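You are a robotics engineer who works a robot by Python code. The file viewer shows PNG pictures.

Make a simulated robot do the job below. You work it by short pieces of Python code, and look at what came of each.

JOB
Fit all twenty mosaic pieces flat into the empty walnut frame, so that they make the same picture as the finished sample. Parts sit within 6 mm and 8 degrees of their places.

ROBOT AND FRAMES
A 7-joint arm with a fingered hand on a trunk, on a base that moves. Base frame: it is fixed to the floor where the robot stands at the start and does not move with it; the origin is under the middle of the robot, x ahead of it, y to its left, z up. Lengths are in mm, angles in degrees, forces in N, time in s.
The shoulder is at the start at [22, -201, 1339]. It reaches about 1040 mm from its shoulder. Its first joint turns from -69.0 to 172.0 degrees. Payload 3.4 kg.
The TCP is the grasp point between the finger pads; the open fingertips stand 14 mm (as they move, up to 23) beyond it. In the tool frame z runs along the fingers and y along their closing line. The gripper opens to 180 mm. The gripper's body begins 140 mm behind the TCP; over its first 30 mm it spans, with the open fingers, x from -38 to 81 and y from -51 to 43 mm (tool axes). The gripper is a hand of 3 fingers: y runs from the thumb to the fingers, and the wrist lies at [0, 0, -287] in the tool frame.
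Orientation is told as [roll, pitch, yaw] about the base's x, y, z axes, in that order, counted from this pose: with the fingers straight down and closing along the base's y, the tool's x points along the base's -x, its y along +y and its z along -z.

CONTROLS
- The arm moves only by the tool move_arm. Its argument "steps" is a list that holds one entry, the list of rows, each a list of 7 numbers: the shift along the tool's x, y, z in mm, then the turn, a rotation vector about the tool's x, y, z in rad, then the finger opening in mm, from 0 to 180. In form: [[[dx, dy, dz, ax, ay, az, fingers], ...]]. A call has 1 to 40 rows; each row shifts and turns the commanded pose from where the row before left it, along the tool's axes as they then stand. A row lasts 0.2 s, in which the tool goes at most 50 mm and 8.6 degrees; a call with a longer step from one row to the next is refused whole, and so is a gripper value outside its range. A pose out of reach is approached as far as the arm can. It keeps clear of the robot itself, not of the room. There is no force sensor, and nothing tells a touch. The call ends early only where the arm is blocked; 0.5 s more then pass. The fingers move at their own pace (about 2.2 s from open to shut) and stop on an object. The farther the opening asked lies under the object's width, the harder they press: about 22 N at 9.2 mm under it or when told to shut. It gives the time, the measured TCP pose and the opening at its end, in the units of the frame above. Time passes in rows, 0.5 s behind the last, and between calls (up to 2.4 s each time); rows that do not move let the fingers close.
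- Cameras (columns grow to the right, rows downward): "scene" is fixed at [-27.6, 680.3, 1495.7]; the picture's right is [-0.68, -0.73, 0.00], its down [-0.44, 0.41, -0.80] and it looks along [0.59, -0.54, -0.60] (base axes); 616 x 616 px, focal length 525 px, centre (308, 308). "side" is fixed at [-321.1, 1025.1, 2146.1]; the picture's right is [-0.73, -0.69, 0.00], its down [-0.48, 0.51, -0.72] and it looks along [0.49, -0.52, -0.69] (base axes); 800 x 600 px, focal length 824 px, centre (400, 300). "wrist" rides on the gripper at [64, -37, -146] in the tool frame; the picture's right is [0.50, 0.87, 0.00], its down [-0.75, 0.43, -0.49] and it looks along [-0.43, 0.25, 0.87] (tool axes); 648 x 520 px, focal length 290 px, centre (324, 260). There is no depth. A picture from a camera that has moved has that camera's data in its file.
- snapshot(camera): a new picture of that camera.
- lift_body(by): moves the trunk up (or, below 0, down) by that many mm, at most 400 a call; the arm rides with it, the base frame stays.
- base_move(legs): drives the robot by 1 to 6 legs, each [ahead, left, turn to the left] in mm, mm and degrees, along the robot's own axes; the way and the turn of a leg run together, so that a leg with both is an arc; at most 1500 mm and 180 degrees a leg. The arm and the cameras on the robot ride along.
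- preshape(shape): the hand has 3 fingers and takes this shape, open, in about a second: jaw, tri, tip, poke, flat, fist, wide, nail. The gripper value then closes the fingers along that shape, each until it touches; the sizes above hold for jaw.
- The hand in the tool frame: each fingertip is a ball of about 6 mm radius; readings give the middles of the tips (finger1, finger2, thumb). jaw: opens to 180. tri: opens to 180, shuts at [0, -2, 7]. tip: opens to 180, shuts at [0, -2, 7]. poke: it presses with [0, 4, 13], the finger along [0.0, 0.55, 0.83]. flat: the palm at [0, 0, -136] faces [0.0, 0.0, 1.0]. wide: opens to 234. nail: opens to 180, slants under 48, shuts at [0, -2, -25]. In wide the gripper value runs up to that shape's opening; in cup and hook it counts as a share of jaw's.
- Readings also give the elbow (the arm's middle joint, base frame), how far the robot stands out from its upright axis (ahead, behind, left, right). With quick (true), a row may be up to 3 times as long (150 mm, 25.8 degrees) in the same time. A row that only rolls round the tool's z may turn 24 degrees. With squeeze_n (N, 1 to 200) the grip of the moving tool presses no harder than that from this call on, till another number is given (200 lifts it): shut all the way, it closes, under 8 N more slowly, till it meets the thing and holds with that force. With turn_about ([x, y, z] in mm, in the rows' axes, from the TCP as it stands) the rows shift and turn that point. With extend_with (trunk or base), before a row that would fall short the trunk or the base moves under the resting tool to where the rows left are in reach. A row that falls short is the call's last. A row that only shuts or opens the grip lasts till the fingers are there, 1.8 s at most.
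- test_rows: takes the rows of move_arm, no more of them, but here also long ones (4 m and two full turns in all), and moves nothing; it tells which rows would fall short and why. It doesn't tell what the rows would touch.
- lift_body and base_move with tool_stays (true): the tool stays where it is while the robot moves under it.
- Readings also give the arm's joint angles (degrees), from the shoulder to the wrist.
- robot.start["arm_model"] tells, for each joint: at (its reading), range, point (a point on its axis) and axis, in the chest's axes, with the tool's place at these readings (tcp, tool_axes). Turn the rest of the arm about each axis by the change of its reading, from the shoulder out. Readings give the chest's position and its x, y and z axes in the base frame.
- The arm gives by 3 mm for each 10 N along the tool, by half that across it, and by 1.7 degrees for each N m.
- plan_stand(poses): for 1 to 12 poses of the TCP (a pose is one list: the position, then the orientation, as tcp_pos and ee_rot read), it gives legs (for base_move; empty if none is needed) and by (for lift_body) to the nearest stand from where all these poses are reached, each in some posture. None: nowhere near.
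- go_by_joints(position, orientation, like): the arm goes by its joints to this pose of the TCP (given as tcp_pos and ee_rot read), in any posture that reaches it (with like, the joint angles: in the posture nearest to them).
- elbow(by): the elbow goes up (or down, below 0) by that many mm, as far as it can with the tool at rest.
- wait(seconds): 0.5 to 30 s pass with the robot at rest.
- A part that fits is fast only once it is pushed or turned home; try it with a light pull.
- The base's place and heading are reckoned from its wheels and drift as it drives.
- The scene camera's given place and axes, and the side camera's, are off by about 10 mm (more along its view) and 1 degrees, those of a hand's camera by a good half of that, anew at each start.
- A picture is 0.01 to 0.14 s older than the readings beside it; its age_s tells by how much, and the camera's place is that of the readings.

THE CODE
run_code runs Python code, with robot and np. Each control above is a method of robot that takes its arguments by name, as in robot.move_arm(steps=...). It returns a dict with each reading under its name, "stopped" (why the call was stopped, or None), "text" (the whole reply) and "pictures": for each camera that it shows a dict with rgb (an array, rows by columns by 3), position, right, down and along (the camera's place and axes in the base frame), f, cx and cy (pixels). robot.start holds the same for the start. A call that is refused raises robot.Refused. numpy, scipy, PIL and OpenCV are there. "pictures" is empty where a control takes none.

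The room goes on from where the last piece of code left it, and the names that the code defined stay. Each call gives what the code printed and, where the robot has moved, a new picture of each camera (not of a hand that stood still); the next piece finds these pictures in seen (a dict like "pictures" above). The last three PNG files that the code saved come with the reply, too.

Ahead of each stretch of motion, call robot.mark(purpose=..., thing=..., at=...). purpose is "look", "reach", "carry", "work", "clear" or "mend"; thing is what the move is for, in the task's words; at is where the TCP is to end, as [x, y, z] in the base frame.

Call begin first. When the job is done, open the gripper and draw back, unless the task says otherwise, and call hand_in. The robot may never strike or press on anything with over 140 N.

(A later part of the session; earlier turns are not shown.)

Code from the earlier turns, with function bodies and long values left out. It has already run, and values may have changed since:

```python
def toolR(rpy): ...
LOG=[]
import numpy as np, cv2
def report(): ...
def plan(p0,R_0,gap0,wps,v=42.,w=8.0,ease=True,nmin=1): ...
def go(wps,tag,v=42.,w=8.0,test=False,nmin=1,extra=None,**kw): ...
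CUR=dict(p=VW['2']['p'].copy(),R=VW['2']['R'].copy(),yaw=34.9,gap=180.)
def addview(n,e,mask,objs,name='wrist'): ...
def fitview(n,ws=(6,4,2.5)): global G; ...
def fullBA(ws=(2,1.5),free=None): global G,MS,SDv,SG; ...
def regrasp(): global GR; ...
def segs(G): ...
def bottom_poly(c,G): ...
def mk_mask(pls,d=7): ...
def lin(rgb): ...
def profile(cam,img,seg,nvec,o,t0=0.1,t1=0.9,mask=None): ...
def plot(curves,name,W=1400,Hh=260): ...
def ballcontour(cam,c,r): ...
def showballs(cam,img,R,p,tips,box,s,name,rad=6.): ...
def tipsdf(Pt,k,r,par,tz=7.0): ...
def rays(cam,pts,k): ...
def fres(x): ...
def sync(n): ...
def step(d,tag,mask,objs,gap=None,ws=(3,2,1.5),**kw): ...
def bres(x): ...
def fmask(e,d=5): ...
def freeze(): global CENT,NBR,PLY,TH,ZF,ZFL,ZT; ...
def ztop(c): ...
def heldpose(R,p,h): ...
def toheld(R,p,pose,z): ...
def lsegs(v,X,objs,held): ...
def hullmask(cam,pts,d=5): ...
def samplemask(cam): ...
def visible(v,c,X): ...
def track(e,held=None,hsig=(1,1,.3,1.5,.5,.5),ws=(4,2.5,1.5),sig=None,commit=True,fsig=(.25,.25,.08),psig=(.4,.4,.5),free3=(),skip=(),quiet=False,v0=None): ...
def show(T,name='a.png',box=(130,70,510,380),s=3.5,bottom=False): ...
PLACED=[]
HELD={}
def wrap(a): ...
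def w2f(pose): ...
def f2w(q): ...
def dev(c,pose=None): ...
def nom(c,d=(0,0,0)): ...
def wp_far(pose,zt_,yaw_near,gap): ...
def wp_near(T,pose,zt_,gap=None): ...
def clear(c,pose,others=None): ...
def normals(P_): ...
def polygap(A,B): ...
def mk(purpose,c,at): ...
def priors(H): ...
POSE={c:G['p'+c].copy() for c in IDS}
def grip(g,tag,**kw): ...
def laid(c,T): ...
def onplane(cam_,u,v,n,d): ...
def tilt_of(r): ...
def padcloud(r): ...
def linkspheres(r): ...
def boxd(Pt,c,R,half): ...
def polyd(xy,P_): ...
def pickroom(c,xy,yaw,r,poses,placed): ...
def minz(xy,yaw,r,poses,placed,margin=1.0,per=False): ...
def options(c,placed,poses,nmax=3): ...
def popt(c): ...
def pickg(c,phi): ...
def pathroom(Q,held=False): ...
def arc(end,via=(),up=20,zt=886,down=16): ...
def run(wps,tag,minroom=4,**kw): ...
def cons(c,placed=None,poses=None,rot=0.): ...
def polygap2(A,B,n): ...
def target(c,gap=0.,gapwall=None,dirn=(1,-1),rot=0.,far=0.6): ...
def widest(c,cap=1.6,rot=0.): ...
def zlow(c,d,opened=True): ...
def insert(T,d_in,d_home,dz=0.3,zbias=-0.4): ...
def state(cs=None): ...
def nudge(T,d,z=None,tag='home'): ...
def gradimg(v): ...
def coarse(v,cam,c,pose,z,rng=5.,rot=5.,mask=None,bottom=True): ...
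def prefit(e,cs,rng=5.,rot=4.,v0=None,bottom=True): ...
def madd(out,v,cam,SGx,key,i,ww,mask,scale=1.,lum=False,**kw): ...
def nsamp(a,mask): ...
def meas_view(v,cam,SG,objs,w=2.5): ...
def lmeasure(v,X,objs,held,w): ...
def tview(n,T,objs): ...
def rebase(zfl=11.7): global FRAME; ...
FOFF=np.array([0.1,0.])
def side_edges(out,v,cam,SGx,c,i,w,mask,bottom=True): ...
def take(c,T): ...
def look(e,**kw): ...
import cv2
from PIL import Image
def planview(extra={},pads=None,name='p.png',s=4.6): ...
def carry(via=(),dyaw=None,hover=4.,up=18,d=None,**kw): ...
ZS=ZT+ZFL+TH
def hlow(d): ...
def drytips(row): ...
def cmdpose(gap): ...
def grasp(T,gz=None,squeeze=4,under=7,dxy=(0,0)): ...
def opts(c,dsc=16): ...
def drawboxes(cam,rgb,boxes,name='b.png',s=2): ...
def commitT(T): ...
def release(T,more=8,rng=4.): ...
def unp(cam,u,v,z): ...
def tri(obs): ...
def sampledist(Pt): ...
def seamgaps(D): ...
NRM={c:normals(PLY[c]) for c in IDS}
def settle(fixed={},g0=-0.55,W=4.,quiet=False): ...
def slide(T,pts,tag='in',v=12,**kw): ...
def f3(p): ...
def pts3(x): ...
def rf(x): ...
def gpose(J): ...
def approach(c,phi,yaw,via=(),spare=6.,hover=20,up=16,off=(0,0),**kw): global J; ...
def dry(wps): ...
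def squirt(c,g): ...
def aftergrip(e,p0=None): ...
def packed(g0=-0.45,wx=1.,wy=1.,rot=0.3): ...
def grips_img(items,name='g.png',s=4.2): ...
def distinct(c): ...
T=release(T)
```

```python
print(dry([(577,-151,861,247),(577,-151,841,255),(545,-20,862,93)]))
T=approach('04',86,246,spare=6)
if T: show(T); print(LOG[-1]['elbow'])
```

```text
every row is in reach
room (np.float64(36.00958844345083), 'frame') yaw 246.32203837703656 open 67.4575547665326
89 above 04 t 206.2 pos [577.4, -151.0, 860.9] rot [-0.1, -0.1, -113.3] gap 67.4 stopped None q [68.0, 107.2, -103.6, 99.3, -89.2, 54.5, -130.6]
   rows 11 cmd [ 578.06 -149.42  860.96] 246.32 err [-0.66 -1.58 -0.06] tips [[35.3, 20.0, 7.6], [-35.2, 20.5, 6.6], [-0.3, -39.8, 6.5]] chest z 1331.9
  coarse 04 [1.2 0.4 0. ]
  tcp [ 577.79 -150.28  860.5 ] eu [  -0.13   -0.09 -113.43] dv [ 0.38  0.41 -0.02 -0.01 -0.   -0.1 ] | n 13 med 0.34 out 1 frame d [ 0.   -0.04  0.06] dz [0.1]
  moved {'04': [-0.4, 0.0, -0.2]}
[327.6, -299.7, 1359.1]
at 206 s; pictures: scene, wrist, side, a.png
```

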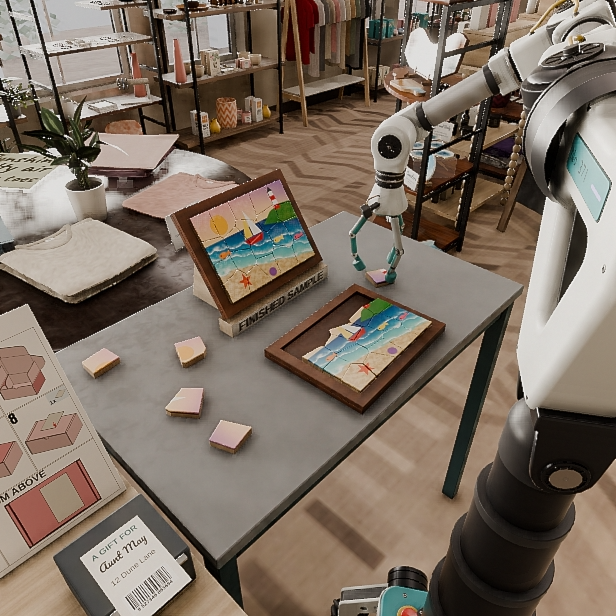

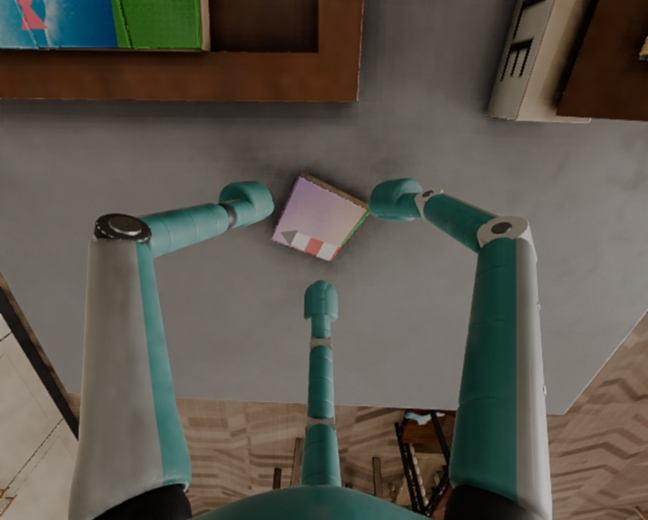

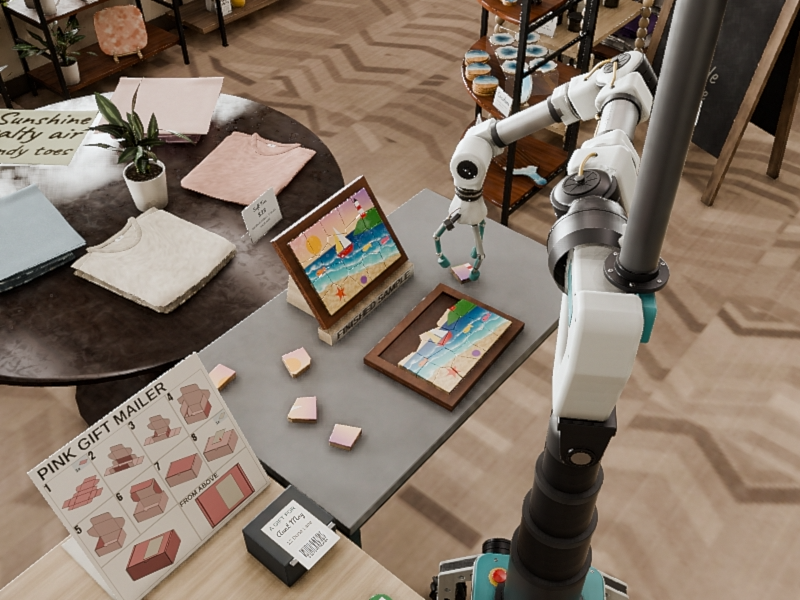

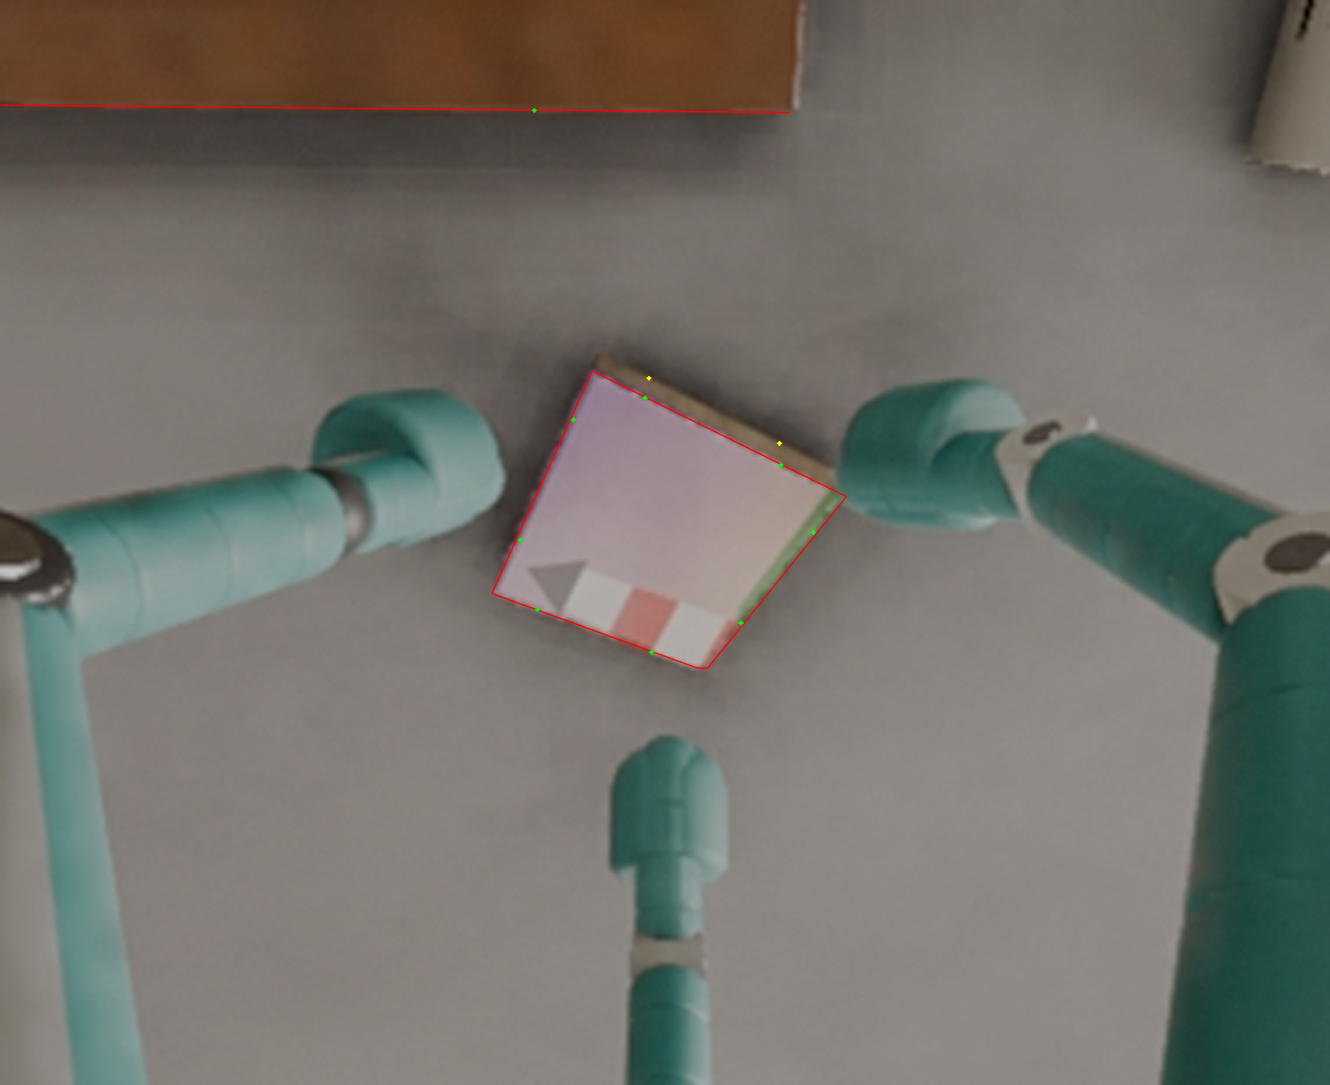

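```python
import inspect, os
import re
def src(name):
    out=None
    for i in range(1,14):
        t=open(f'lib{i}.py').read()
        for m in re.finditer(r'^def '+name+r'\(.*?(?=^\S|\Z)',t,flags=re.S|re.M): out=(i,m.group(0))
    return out
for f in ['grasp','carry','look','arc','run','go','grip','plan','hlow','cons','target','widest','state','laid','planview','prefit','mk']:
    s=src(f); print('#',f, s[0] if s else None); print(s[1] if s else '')
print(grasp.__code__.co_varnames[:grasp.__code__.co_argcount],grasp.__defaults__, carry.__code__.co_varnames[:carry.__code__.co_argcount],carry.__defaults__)
```

```text
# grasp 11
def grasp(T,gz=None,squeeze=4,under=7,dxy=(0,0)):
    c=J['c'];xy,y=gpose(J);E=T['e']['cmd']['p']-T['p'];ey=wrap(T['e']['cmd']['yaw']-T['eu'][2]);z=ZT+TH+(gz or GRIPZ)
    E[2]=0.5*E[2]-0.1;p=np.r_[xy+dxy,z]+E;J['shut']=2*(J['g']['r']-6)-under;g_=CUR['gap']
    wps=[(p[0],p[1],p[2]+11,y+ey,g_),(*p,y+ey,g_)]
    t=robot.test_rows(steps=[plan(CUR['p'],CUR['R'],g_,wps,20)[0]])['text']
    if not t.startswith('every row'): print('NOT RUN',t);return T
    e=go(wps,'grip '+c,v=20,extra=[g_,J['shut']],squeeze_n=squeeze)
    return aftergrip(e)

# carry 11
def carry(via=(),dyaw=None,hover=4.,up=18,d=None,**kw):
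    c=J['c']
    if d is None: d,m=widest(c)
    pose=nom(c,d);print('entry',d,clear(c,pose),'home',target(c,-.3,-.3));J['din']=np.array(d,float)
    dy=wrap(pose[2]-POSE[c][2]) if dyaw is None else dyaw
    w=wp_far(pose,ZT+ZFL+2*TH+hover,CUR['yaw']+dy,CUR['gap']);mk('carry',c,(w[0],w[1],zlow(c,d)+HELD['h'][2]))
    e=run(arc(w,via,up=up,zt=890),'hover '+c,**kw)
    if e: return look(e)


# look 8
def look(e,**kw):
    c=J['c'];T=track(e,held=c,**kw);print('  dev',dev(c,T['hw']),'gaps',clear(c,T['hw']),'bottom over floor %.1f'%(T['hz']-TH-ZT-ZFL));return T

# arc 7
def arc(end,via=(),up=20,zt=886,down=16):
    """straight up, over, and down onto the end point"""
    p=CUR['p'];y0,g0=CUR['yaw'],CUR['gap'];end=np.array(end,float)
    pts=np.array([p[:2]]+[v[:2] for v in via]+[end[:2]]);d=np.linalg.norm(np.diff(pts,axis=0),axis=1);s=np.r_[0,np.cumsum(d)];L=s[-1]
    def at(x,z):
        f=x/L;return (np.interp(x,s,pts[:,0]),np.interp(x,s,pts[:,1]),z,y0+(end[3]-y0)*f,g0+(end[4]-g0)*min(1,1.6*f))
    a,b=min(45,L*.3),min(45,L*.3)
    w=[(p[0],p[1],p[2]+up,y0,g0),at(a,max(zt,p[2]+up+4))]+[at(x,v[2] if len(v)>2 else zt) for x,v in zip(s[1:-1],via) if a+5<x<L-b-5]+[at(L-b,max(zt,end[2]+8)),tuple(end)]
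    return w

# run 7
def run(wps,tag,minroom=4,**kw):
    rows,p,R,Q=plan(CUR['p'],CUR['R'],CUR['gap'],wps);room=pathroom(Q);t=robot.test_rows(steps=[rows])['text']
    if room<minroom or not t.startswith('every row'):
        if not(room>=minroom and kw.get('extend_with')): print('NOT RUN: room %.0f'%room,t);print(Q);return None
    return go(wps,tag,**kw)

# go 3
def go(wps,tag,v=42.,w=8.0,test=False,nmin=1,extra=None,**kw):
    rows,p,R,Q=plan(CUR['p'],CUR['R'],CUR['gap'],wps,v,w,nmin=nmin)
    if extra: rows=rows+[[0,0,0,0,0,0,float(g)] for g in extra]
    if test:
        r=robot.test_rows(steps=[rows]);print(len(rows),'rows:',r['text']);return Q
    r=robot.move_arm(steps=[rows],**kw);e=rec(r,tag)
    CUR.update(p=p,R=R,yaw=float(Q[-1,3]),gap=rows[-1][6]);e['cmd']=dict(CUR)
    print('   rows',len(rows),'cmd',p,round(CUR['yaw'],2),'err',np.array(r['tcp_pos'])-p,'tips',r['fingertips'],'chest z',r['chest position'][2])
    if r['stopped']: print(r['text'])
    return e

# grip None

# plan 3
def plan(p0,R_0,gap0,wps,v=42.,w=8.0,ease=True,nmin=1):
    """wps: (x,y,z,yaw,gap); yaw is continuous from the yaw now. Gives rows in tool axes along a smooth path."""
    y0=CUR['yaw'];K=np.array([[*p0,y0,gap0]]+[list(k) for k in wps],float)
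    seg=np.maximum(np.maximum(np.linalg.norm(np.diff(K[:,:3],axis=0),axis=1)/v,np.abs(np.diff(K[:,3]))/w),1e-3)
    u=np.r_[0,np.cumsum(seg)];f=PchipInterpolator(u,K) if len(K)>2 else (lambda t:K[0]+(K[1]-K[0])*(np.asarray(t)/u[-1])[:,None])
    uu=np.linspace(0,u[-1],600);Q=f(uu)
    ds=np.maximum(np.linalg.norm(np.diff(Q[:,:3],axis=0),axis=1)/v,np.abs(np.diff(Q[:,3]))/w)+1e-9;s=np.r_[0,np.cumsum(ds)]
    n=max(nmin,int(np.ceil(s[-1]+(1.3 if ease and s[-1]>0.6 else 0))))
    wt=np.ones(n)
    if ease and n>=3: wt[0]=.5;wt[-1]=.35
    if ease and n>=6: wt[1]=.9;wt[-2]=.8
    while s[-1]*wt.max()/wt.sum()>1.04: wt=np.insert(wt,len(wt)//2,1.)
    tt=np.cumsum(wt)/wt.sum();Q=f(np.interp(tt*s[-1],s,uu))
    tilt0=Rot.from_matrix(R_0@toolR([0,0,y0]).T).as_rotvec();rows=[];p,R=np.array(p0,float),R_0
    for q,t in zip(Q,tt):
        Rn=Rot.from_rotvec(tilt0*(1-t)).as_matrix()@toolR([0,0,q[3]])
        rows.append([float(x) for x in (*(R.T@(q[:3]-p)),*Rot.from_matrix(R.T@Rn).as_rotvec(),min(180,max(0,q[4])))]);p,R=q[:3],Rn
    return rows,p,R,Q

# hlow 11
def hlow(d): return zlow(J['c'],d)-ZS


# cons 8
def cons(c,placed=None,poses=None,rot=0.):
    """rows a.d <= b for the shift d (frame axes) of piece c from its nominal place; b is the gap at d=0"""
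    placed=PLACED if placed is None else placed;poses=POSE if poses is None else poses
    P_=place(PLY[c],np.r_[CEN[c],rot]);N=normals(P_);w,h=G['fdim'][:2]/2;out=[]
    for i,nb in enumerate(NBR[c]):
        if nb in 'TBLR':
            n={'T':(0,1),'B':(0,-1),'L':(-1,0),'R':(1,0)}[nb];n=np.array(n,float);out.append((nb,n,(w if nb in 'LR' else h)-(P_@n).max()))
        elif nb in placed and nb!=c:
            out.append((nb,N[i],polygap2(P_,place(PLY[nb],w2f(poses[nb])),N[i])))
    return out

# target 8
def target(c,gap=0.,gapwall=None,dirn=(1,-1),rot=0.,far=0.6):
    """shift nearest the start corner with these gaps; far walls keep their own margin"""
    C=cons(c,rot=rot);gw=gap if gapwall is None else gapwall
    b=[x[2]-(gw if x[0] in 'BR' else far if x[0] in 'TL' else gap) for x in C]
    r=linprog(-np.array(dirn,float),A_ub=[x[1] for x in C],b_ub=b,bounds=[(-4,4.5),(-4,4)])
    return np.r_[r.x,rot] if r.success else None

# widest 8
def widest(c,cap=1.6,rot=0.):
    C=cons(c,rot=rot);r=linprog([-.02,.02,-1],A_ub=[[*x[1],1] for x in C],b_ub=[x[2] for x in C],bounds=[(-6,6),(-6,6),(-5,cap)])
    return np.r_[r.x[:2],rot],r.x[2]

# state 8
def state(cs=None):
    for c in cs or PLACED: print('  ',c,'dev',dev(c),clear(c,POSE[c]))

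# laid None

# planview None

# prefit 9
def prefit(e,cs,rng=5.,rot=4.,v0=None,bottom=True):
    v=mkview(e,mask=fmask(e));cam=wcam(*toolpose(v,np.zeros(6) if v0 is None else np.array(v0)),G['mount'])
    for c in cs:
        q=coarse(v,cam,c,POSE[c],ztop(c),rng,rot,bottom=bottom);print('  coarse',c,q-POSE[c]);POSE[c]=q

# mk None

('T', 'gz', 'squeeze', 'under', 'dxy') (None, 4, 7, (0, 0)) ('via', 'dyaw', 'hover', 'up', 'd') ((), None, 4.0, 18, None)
at 206 s; pictures: none, as the robot has not moved
```

```python
show(T); print(J['c'],J['g']['phi'],J['yaw'],POSE['04'],CUR['p'],CUR['yaw'],CUR['gap'])
print(wrap(nom('04')[2]-POSE['04'][2]), nom('04'), squirt('04',J['g']))
print(cons('04')); print(widest('04')); print(target('04',-.3,.8))
Image.fromarray(seen['scene']['rgb']).resize((1232,1232),Image.BICUBIC).save('b.png') if 'scene' in seen else None
```

```text
04 86 246.32203837703656 [ 575.83 -151.41   70.16] [ 578.06 -149.42  860.96] 246.32203837703653 67.4575547665326
-153.98167984224747 [535.72 -33.24 -83.83] [-0.   -0.93]
[('T', array([0., 1.]), np.float64(0.33138775872509996)), ('R', array([1., 0.]), np.float64(0.45743662963170095)), ('14', array([-0.14, -0.99]), np.float64(1.8374516499501397)), ('13', array([-0.91, -0.41]), np.float64(-0.26248714766335013))]
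(array([0.33, 0.21, 0.  ]), np.float64(0.12524950786728764))
None
at 206 s; pictures: a.png, b.png
```

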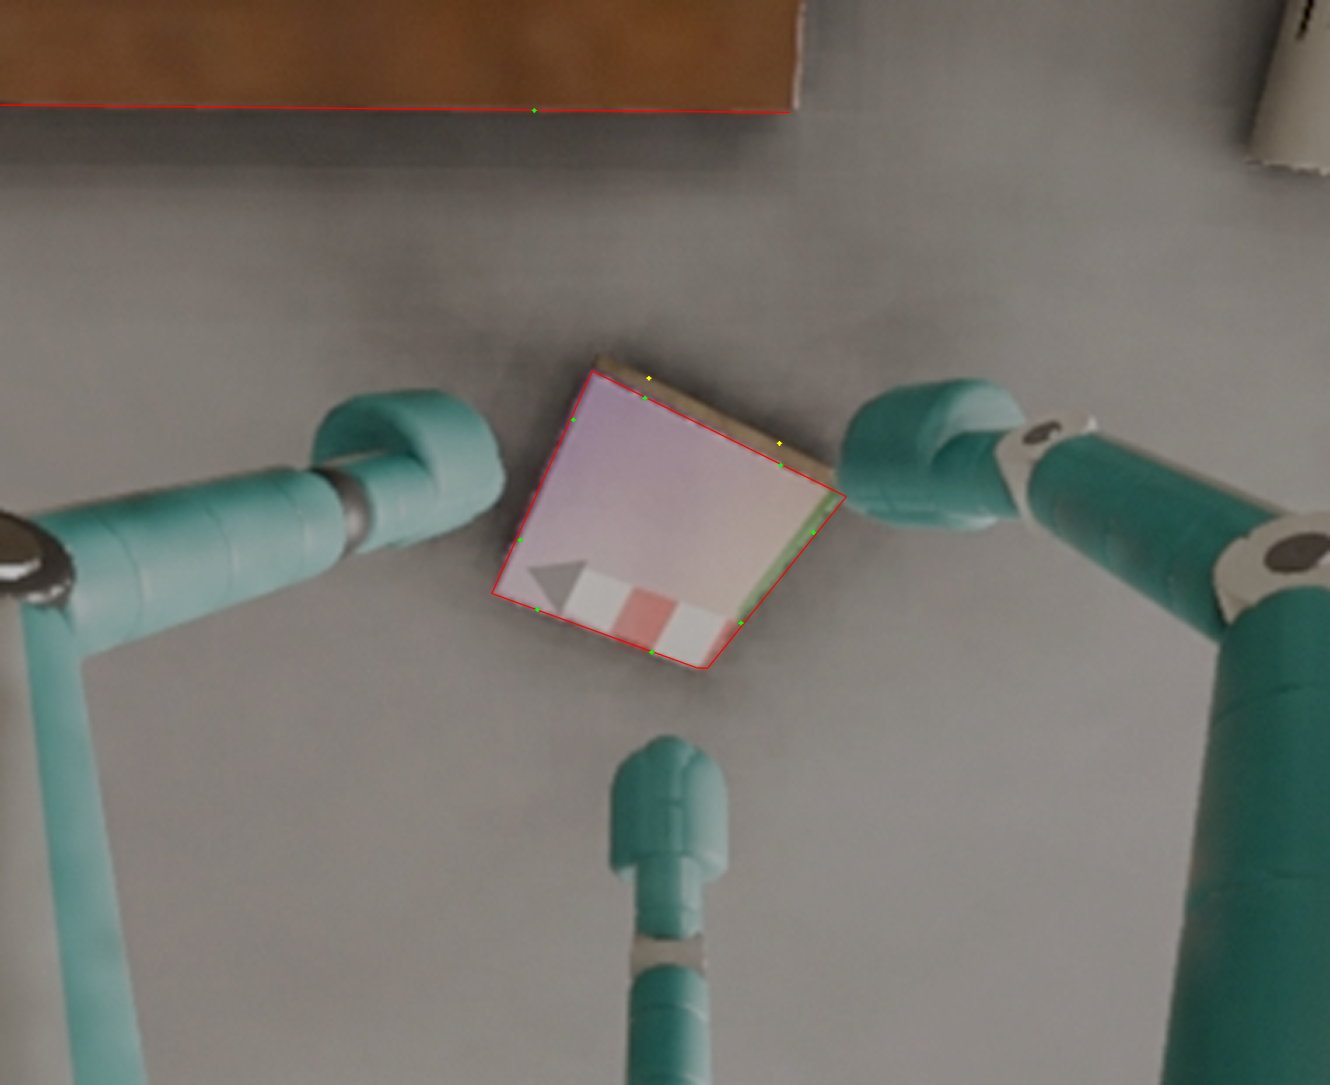

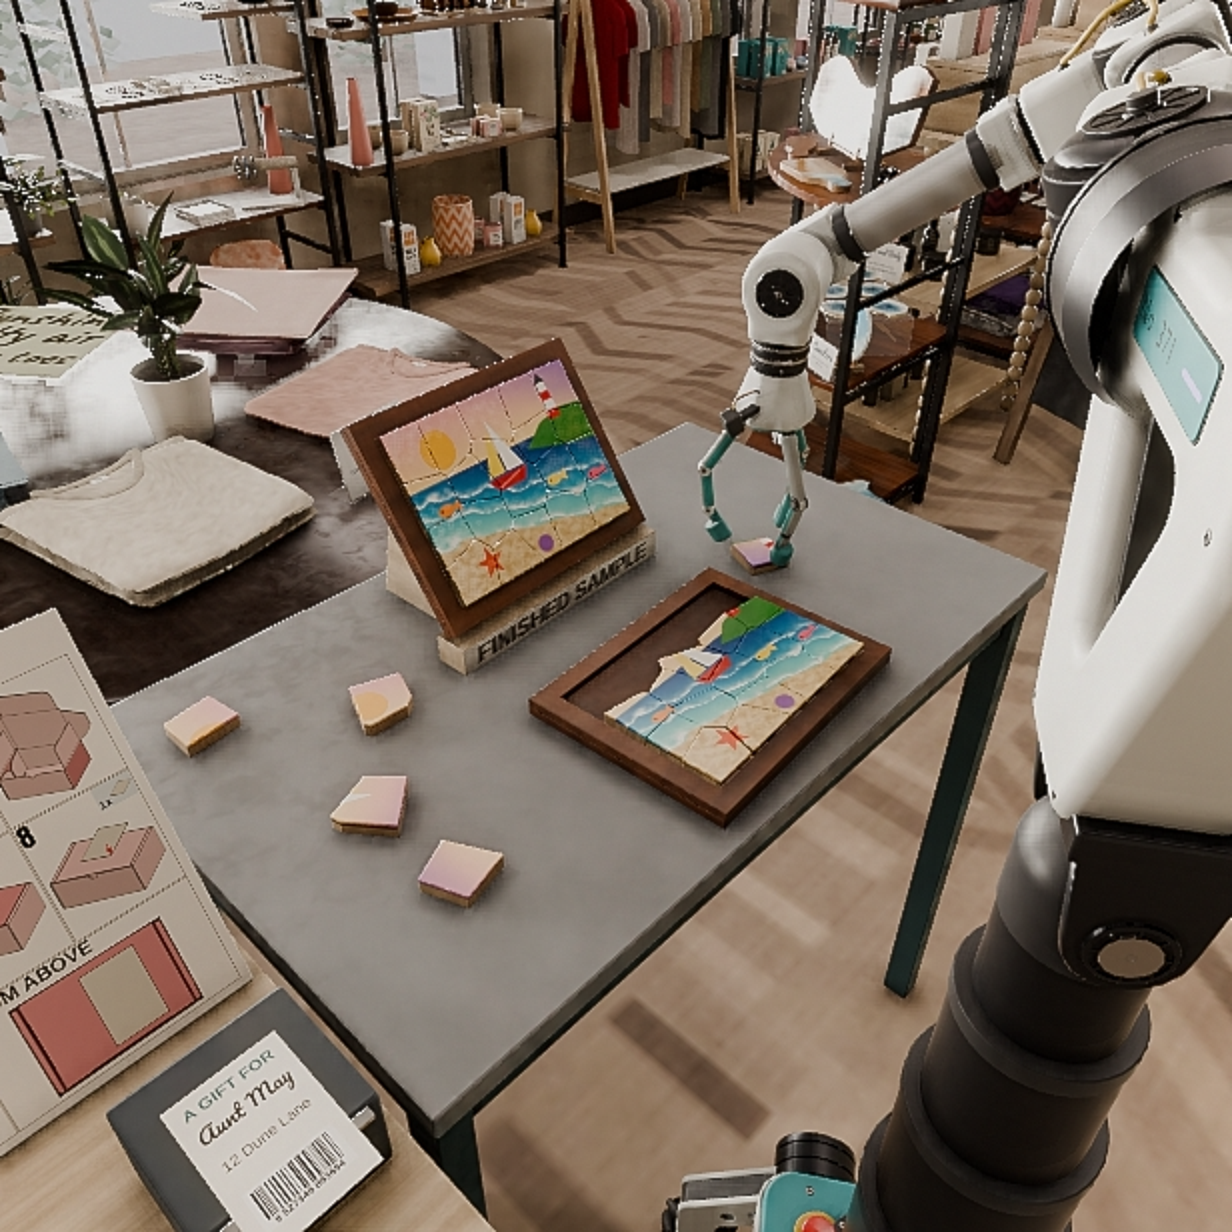

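```python
T=grasp(T,gz=16.6); show(T)
```

```text
90 grip 04 t 208.8 pos [578.3, -148.5, 841.2] rot [-0.2, -0.1, -113.9] gap 48.5 stopped None q [67.0, 105.0, -105.4, 97.7, -88.9, 51.6, -129.7]
   rows 6 cmd [ 579.17 -148.15  841.48] 245.91 err [-0.87 -0.35 -0.28] tips [[28.2, 15.2, 7.1], [-27.8, 14.8, 6.8], [-0.6, -29.3, 7.1]] chest z 1331.9
  coarse 04 [ 2.4  0.4 -3. ]
  free fit z,tilt [-2.15 -1.44 -1.43] +- [1.13 1.23 1.04]
  tcp [ 578.39 -148.1   841.14] eu [  -0.16   -0.07 -113.94] dv [-0.09  0.12  0.11 -0.   -0.02 -0.06] | n 8 med 0.36 out 0 frame d [ 0.   -0.02  0.04] dz [0.01]
  moved {}
held [  -2.89    1.31   16.38 -178.76   -0.16    0.07]
  grip centre in tool [ 0.56  3.33 16.37] width 55.5 read 48.5 edges 5
at 209 s; pictures: scene, wrist, side, a.png
```

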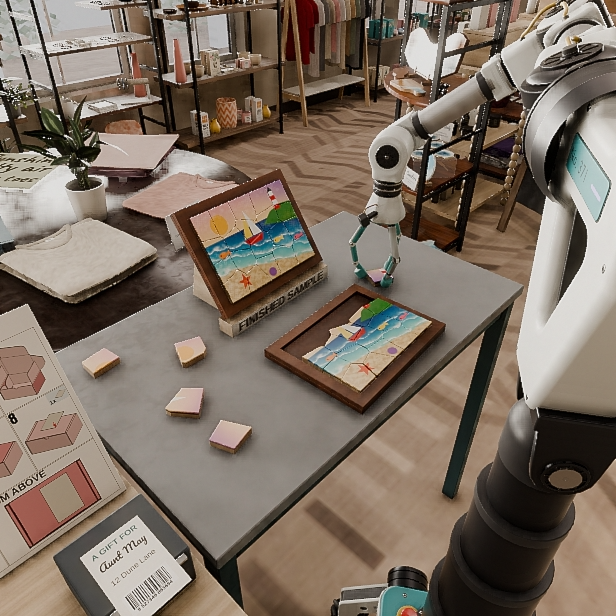

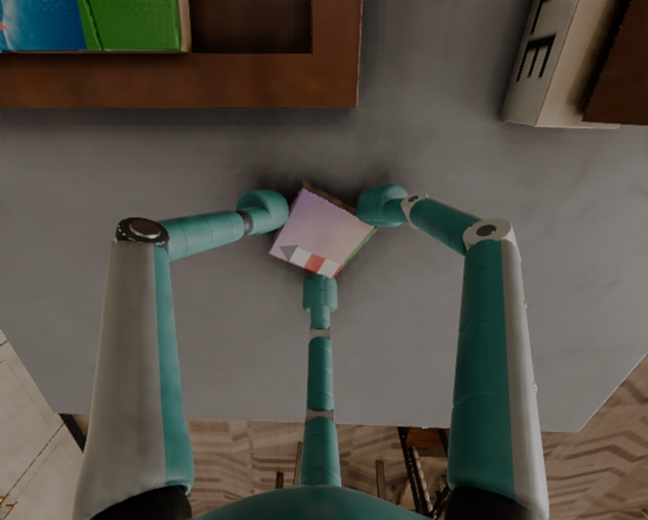

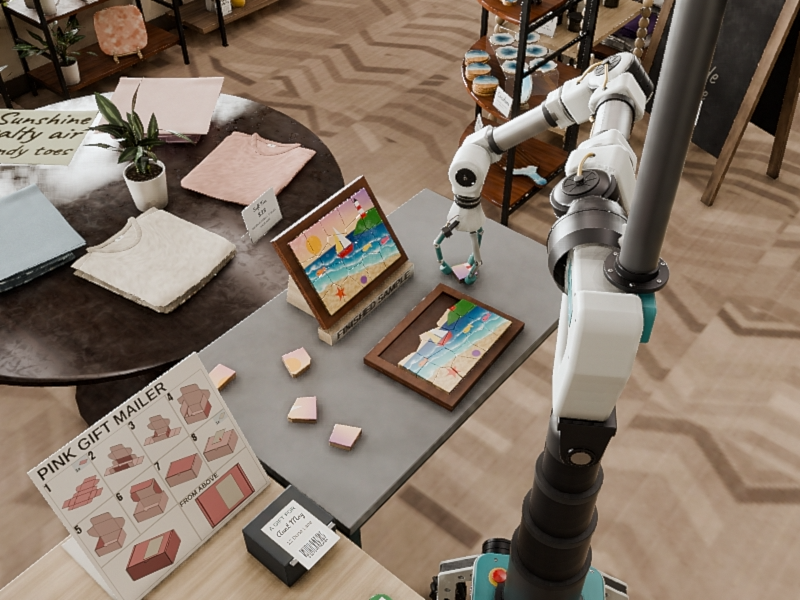

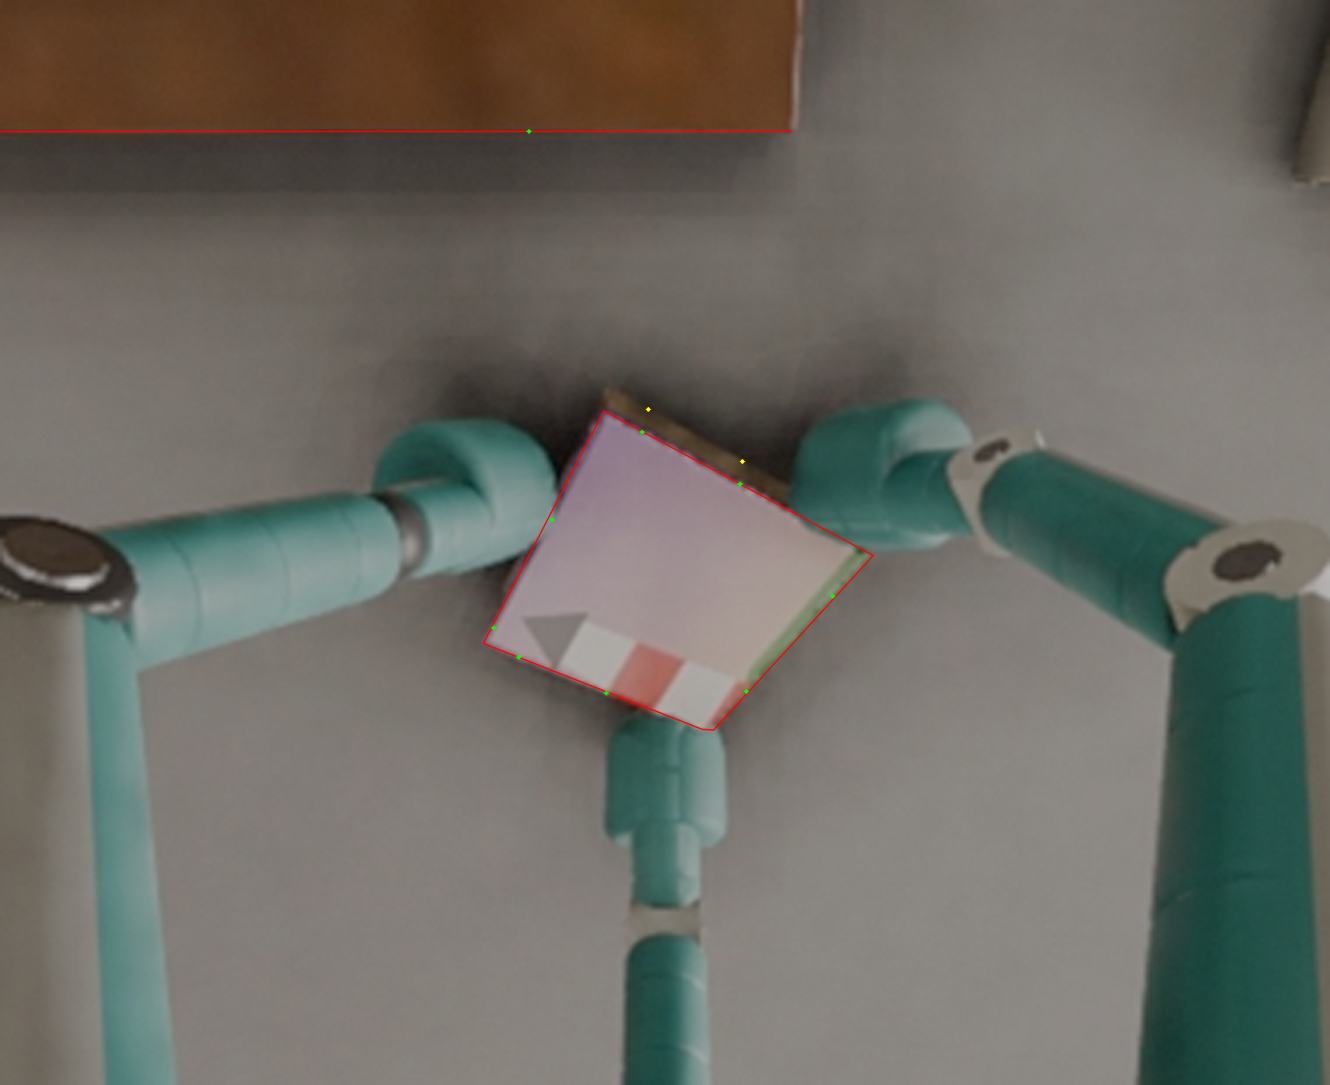

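```python
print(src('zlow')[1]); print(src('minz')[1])
for d in [(0,1.5,0),(0.3,0.2,0),(-0.4,-2.2,0),(-0.5,-1.2,0),(-3,0,0),(-3,2,0)]:
    print(d,'hlow',round(hlow(d),2),clear('04',nom('04',d)))
print(np.round(PLY['04'],1),NBR['04'],np.round(NRM['04'],2))
print(np.round(PLY['03'],1),NBR['03'],np.round(NRM['03'],2))
print(np.round(PLY['13'],1),NBR['13'],np.round(NRM['13'],2))
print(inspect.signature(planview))
planview({c:nom(c) for c in ['04','03','02','01','00']},[])
```

```text
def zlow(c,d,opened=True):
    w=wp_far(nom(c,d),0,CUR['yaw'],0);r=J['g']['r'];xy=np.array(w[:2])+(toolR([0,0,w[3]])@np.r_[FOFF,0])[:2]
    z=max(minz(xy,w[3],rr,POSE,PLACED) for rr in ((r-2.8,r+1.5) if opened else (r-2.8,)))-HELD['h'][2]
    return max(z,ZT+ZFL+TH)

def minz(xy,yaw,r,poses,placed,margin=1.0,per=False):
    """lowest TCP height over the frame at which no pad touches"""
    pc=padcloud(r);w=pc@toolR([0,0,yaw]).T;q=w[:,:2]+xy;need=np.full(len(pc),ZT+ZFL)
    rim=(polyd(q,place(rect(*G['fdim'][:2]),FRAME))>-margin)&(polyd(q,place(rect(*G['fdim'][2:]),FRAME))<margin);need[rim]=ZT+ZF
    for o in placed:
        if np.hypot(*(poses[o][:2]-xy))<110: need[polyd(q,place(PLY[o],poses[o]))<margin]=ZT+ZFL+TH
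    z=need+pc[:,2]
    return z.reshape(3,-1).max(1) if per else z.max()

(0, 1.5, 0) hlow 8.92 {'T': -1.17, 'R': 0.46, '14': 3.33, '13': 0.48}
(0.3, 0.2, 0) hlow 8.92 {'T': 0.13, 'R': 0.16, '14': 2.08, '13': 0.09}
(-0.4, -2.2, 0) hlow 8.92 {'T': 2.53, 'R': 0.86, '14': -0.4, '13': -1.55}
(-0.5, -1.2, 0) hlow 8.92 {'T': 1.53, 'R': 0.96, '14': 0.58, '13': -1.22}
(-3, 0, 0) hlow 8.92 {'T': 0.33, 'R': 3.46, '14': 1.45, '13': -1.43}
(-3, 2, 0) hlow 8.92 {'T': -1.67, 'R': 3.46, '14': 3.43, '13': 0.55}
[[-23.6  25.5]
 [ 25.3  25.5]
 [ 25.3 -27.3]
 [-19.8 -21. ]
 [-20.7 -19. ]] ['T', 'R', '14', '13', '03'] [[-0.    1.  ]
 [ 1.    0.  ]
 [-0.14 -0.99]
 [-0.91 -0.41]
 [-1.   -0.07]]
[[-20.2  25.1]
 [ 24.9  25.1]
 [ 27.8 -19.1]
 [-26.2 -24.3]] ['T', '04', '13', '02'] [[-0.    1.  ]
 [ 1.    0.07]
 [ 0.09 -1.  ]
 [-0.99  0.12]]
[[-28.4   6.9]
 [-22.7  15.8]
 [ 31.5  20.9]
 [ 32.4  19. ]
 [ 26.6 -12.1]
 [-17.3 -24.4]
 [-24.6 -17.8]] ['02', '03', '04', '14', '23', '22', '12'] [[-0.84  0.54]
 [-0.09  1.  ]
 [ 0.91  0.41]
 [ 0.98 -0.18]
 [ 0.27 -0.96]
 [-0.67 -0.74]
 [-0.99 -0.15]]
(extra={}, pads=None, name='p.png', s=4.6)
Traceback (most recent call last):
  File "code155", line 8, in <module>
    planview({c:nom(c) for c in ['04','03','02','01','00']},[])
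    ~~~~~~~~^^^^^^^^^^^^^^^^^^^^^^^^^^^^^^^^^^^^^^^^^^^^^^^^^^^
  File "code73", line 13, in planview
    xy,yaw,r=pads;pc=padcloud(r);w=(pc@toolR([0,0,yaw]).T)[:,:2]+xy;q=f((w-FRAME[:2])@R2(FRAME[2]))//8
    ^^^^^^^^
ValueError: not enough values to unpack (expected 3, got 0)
at 209 s; pictures: none, as the robot has not moved
```

```python
d=(-0.4,-2.2,0);w=wp_far(nom('04',d),0,92,0);r=J['g']['r'];xy=np.array(w[:2])+(toolR([0,0,w[3]])@np.r_[FOFF,0])[:2]
print(w,[minz(xy,w[3],rr,POSE,PLACED,per=True)-HELD['h'][2]-ZS for rr in (r-2.8,r+1.5)])
planview({'04':nom('04',d)},(xy,w[3],r-2.8))
print(wp_far(nom('04',d),0,CUR['yaw'],0), zlow('04',d)-ZS)
```

```text
(np.float64(535.0431777358274), np.float64(-35.84397363554558), np.float64(16.380244946069517), np.float64(94.93155095517153), 0) [array([2.28, 8.92, 2.28]), array([2.28, 8.92, 2.28])]
(np.float64(535.0431777358274), np.float64(-35.84397363554558), np.float64(16.380244946069517), np.float64(94.93155095517153), 0) 8.91975505393043
at 209 s; pictures: p.png
```

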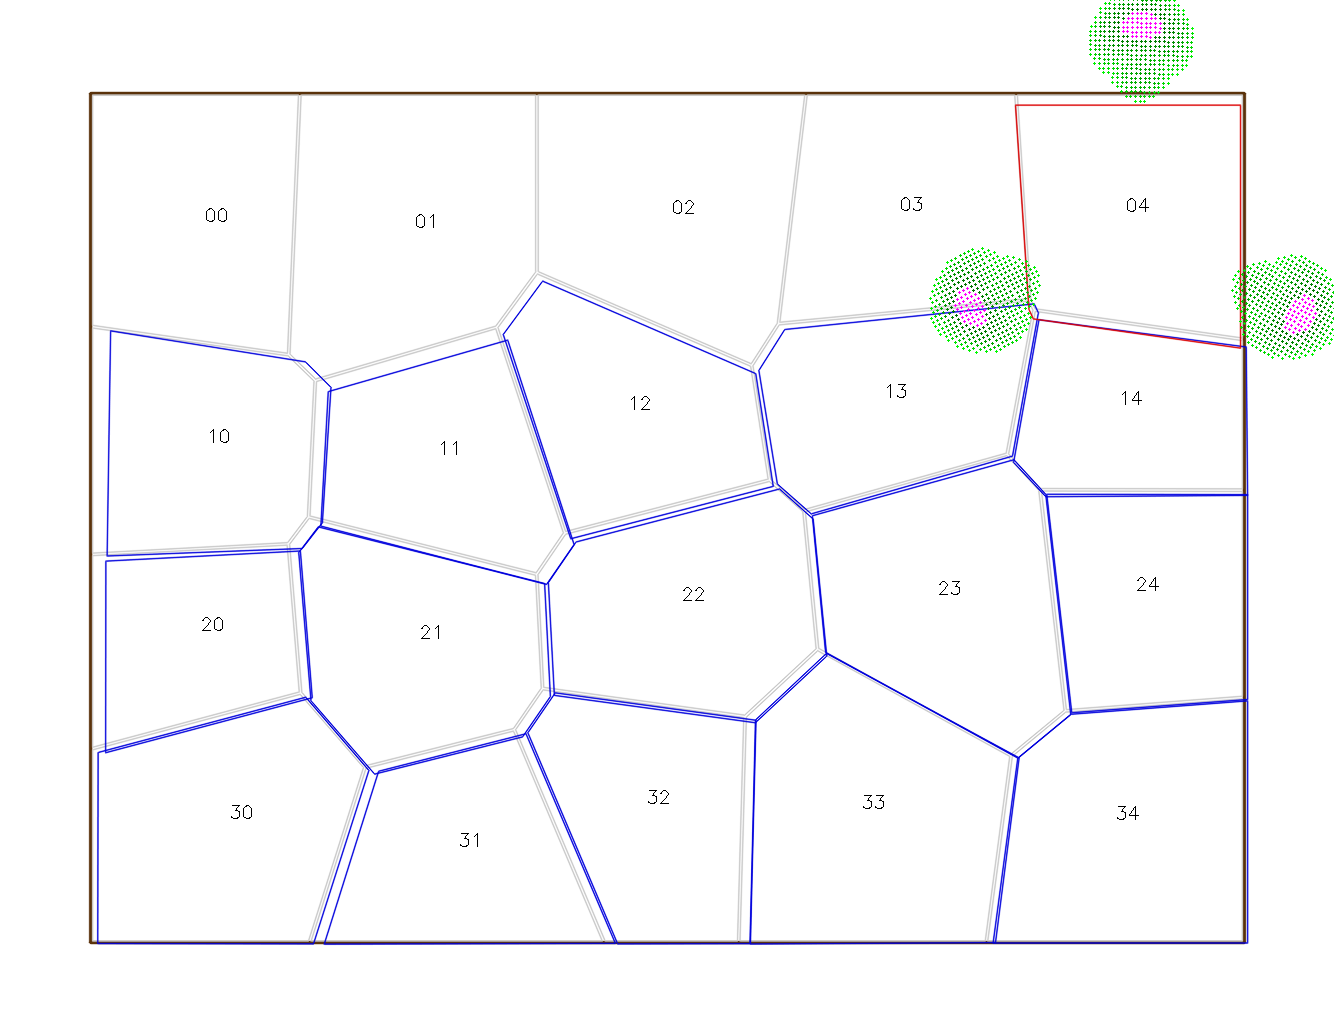

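```python
T=carry(d=(0.1,1.8,0))
if T: show(T)
```

```text
entry (0.1, 1.8, 0) {'T': -1.47, 'R': 0.36, '14': 3.64, '13': 0.79} home [ 0.76 -1.75  0.  ]
91 hover 04 t 213.8 pos [542.5, -35.2, 870.8] rot [-0.3, 0.0, 95.1] gap 47.6 stopped None q [68.7, 101.3, -99.5, 113.8, -100.0, 60.1, 44.8]
   rows 22 cmd [539.07 -35.91 870.77] 94.93 err [3.43 0.71 0.03] tips [[23.1, 14.2, 6.7], [-25.6, 14.8, 7.4], [-0.7, -31.0, 7.6]] chest z 1330.8
  tcp [541.86 -35.37 871.27] eu [-0.28  0.09 94.98] dv [-0.38  0.31  0.59 -0.04  0.04 -0.07] | n 25 med 0.84 out 3 frame d [0.13 0.22 0.03] dz [-0.24]
  held [  -2.9     1.43   16.38 -177.79   -0.16   -0.  ] +- [0.99 0.37 0.3  0.6  0.6  0.59] change [-0.02  0.12 -0.    0.97  0.   -0.07] edges 1 
   world [540.26 -32.62 -82.81] top 854.88 lean [-0.13  0.08]
  moved {}
  dev [0.11 4.39 0.99] gaps {'T': -4.49, 'R': -0.12, '14': 6.52, '13': 3.24} bottom over floor 18.4
at 214 s; pictures: scene, wrist, side, a.png
```

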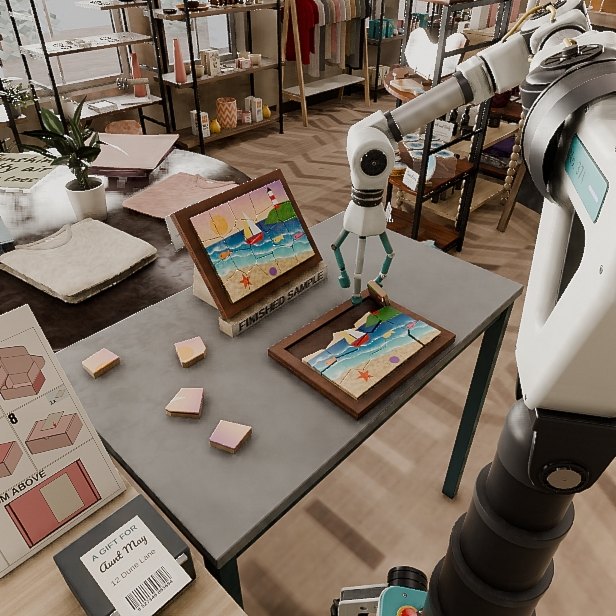

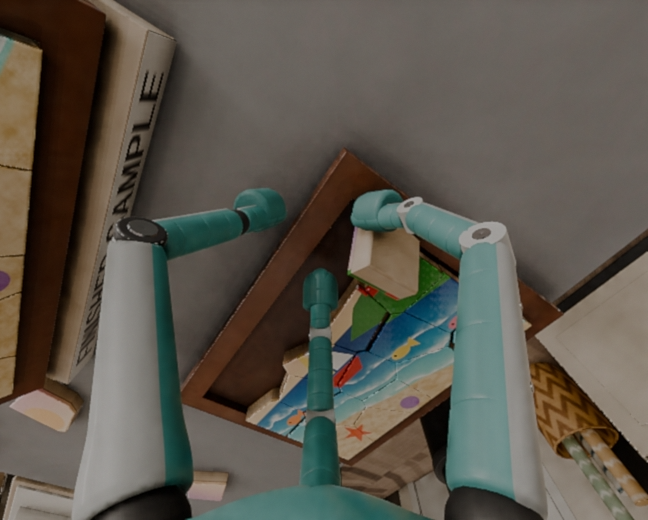

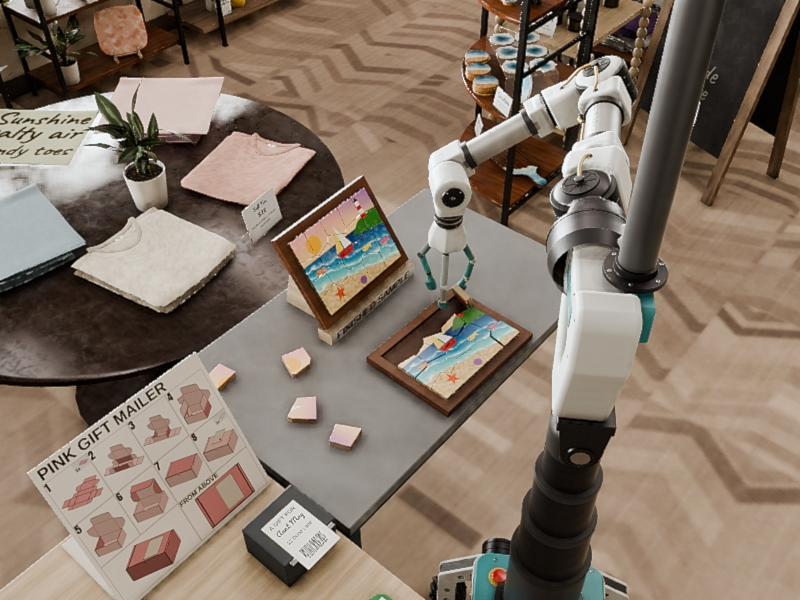

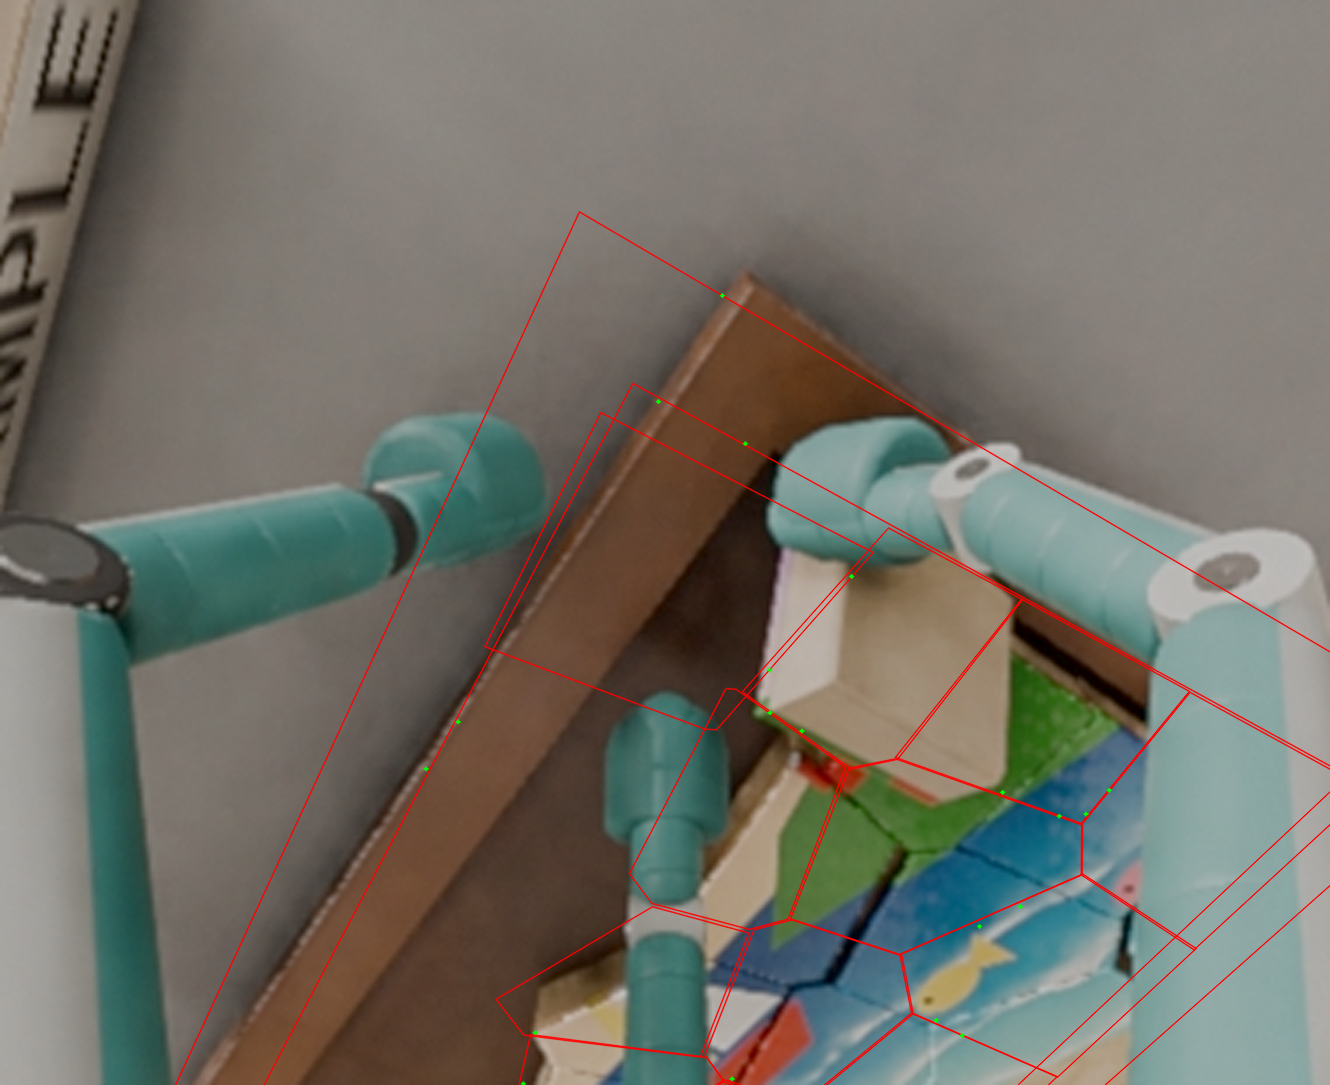

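```python
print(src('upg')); 
def crop(img,box,s,name,gam=1.0):
    im=img[box[1]:box[3],box[0]:box[2]].astype(float)/255
    im=(im**gam*255).astype(np.uint8)
    Image.fromarray(cv2.resize(im,None,fx=s,fy=s,interpolation=cv2.INTER_CUBIC)).save(name)
crop(seen['wrist']['rgb'],(170,130,570,500),3.4,'a.png',.7)
crop(seen['scene']['rgb'],(255,235,470,430),6.5,'b.png',.8)
crop(seen['side']['rgb'],(355,245,545,425),7,'c.png',.8)
print(LOG[-1].keys())
```

```text
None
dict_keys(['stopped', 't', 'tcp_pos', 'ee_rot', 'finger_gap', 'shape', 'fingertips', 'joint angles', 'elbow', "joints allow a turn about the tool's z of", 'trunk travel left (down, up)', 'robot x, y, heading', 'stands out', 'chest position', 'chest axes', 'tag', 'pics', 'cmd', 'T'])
at 214 s; pictures: a.png, b.png, c.png
```

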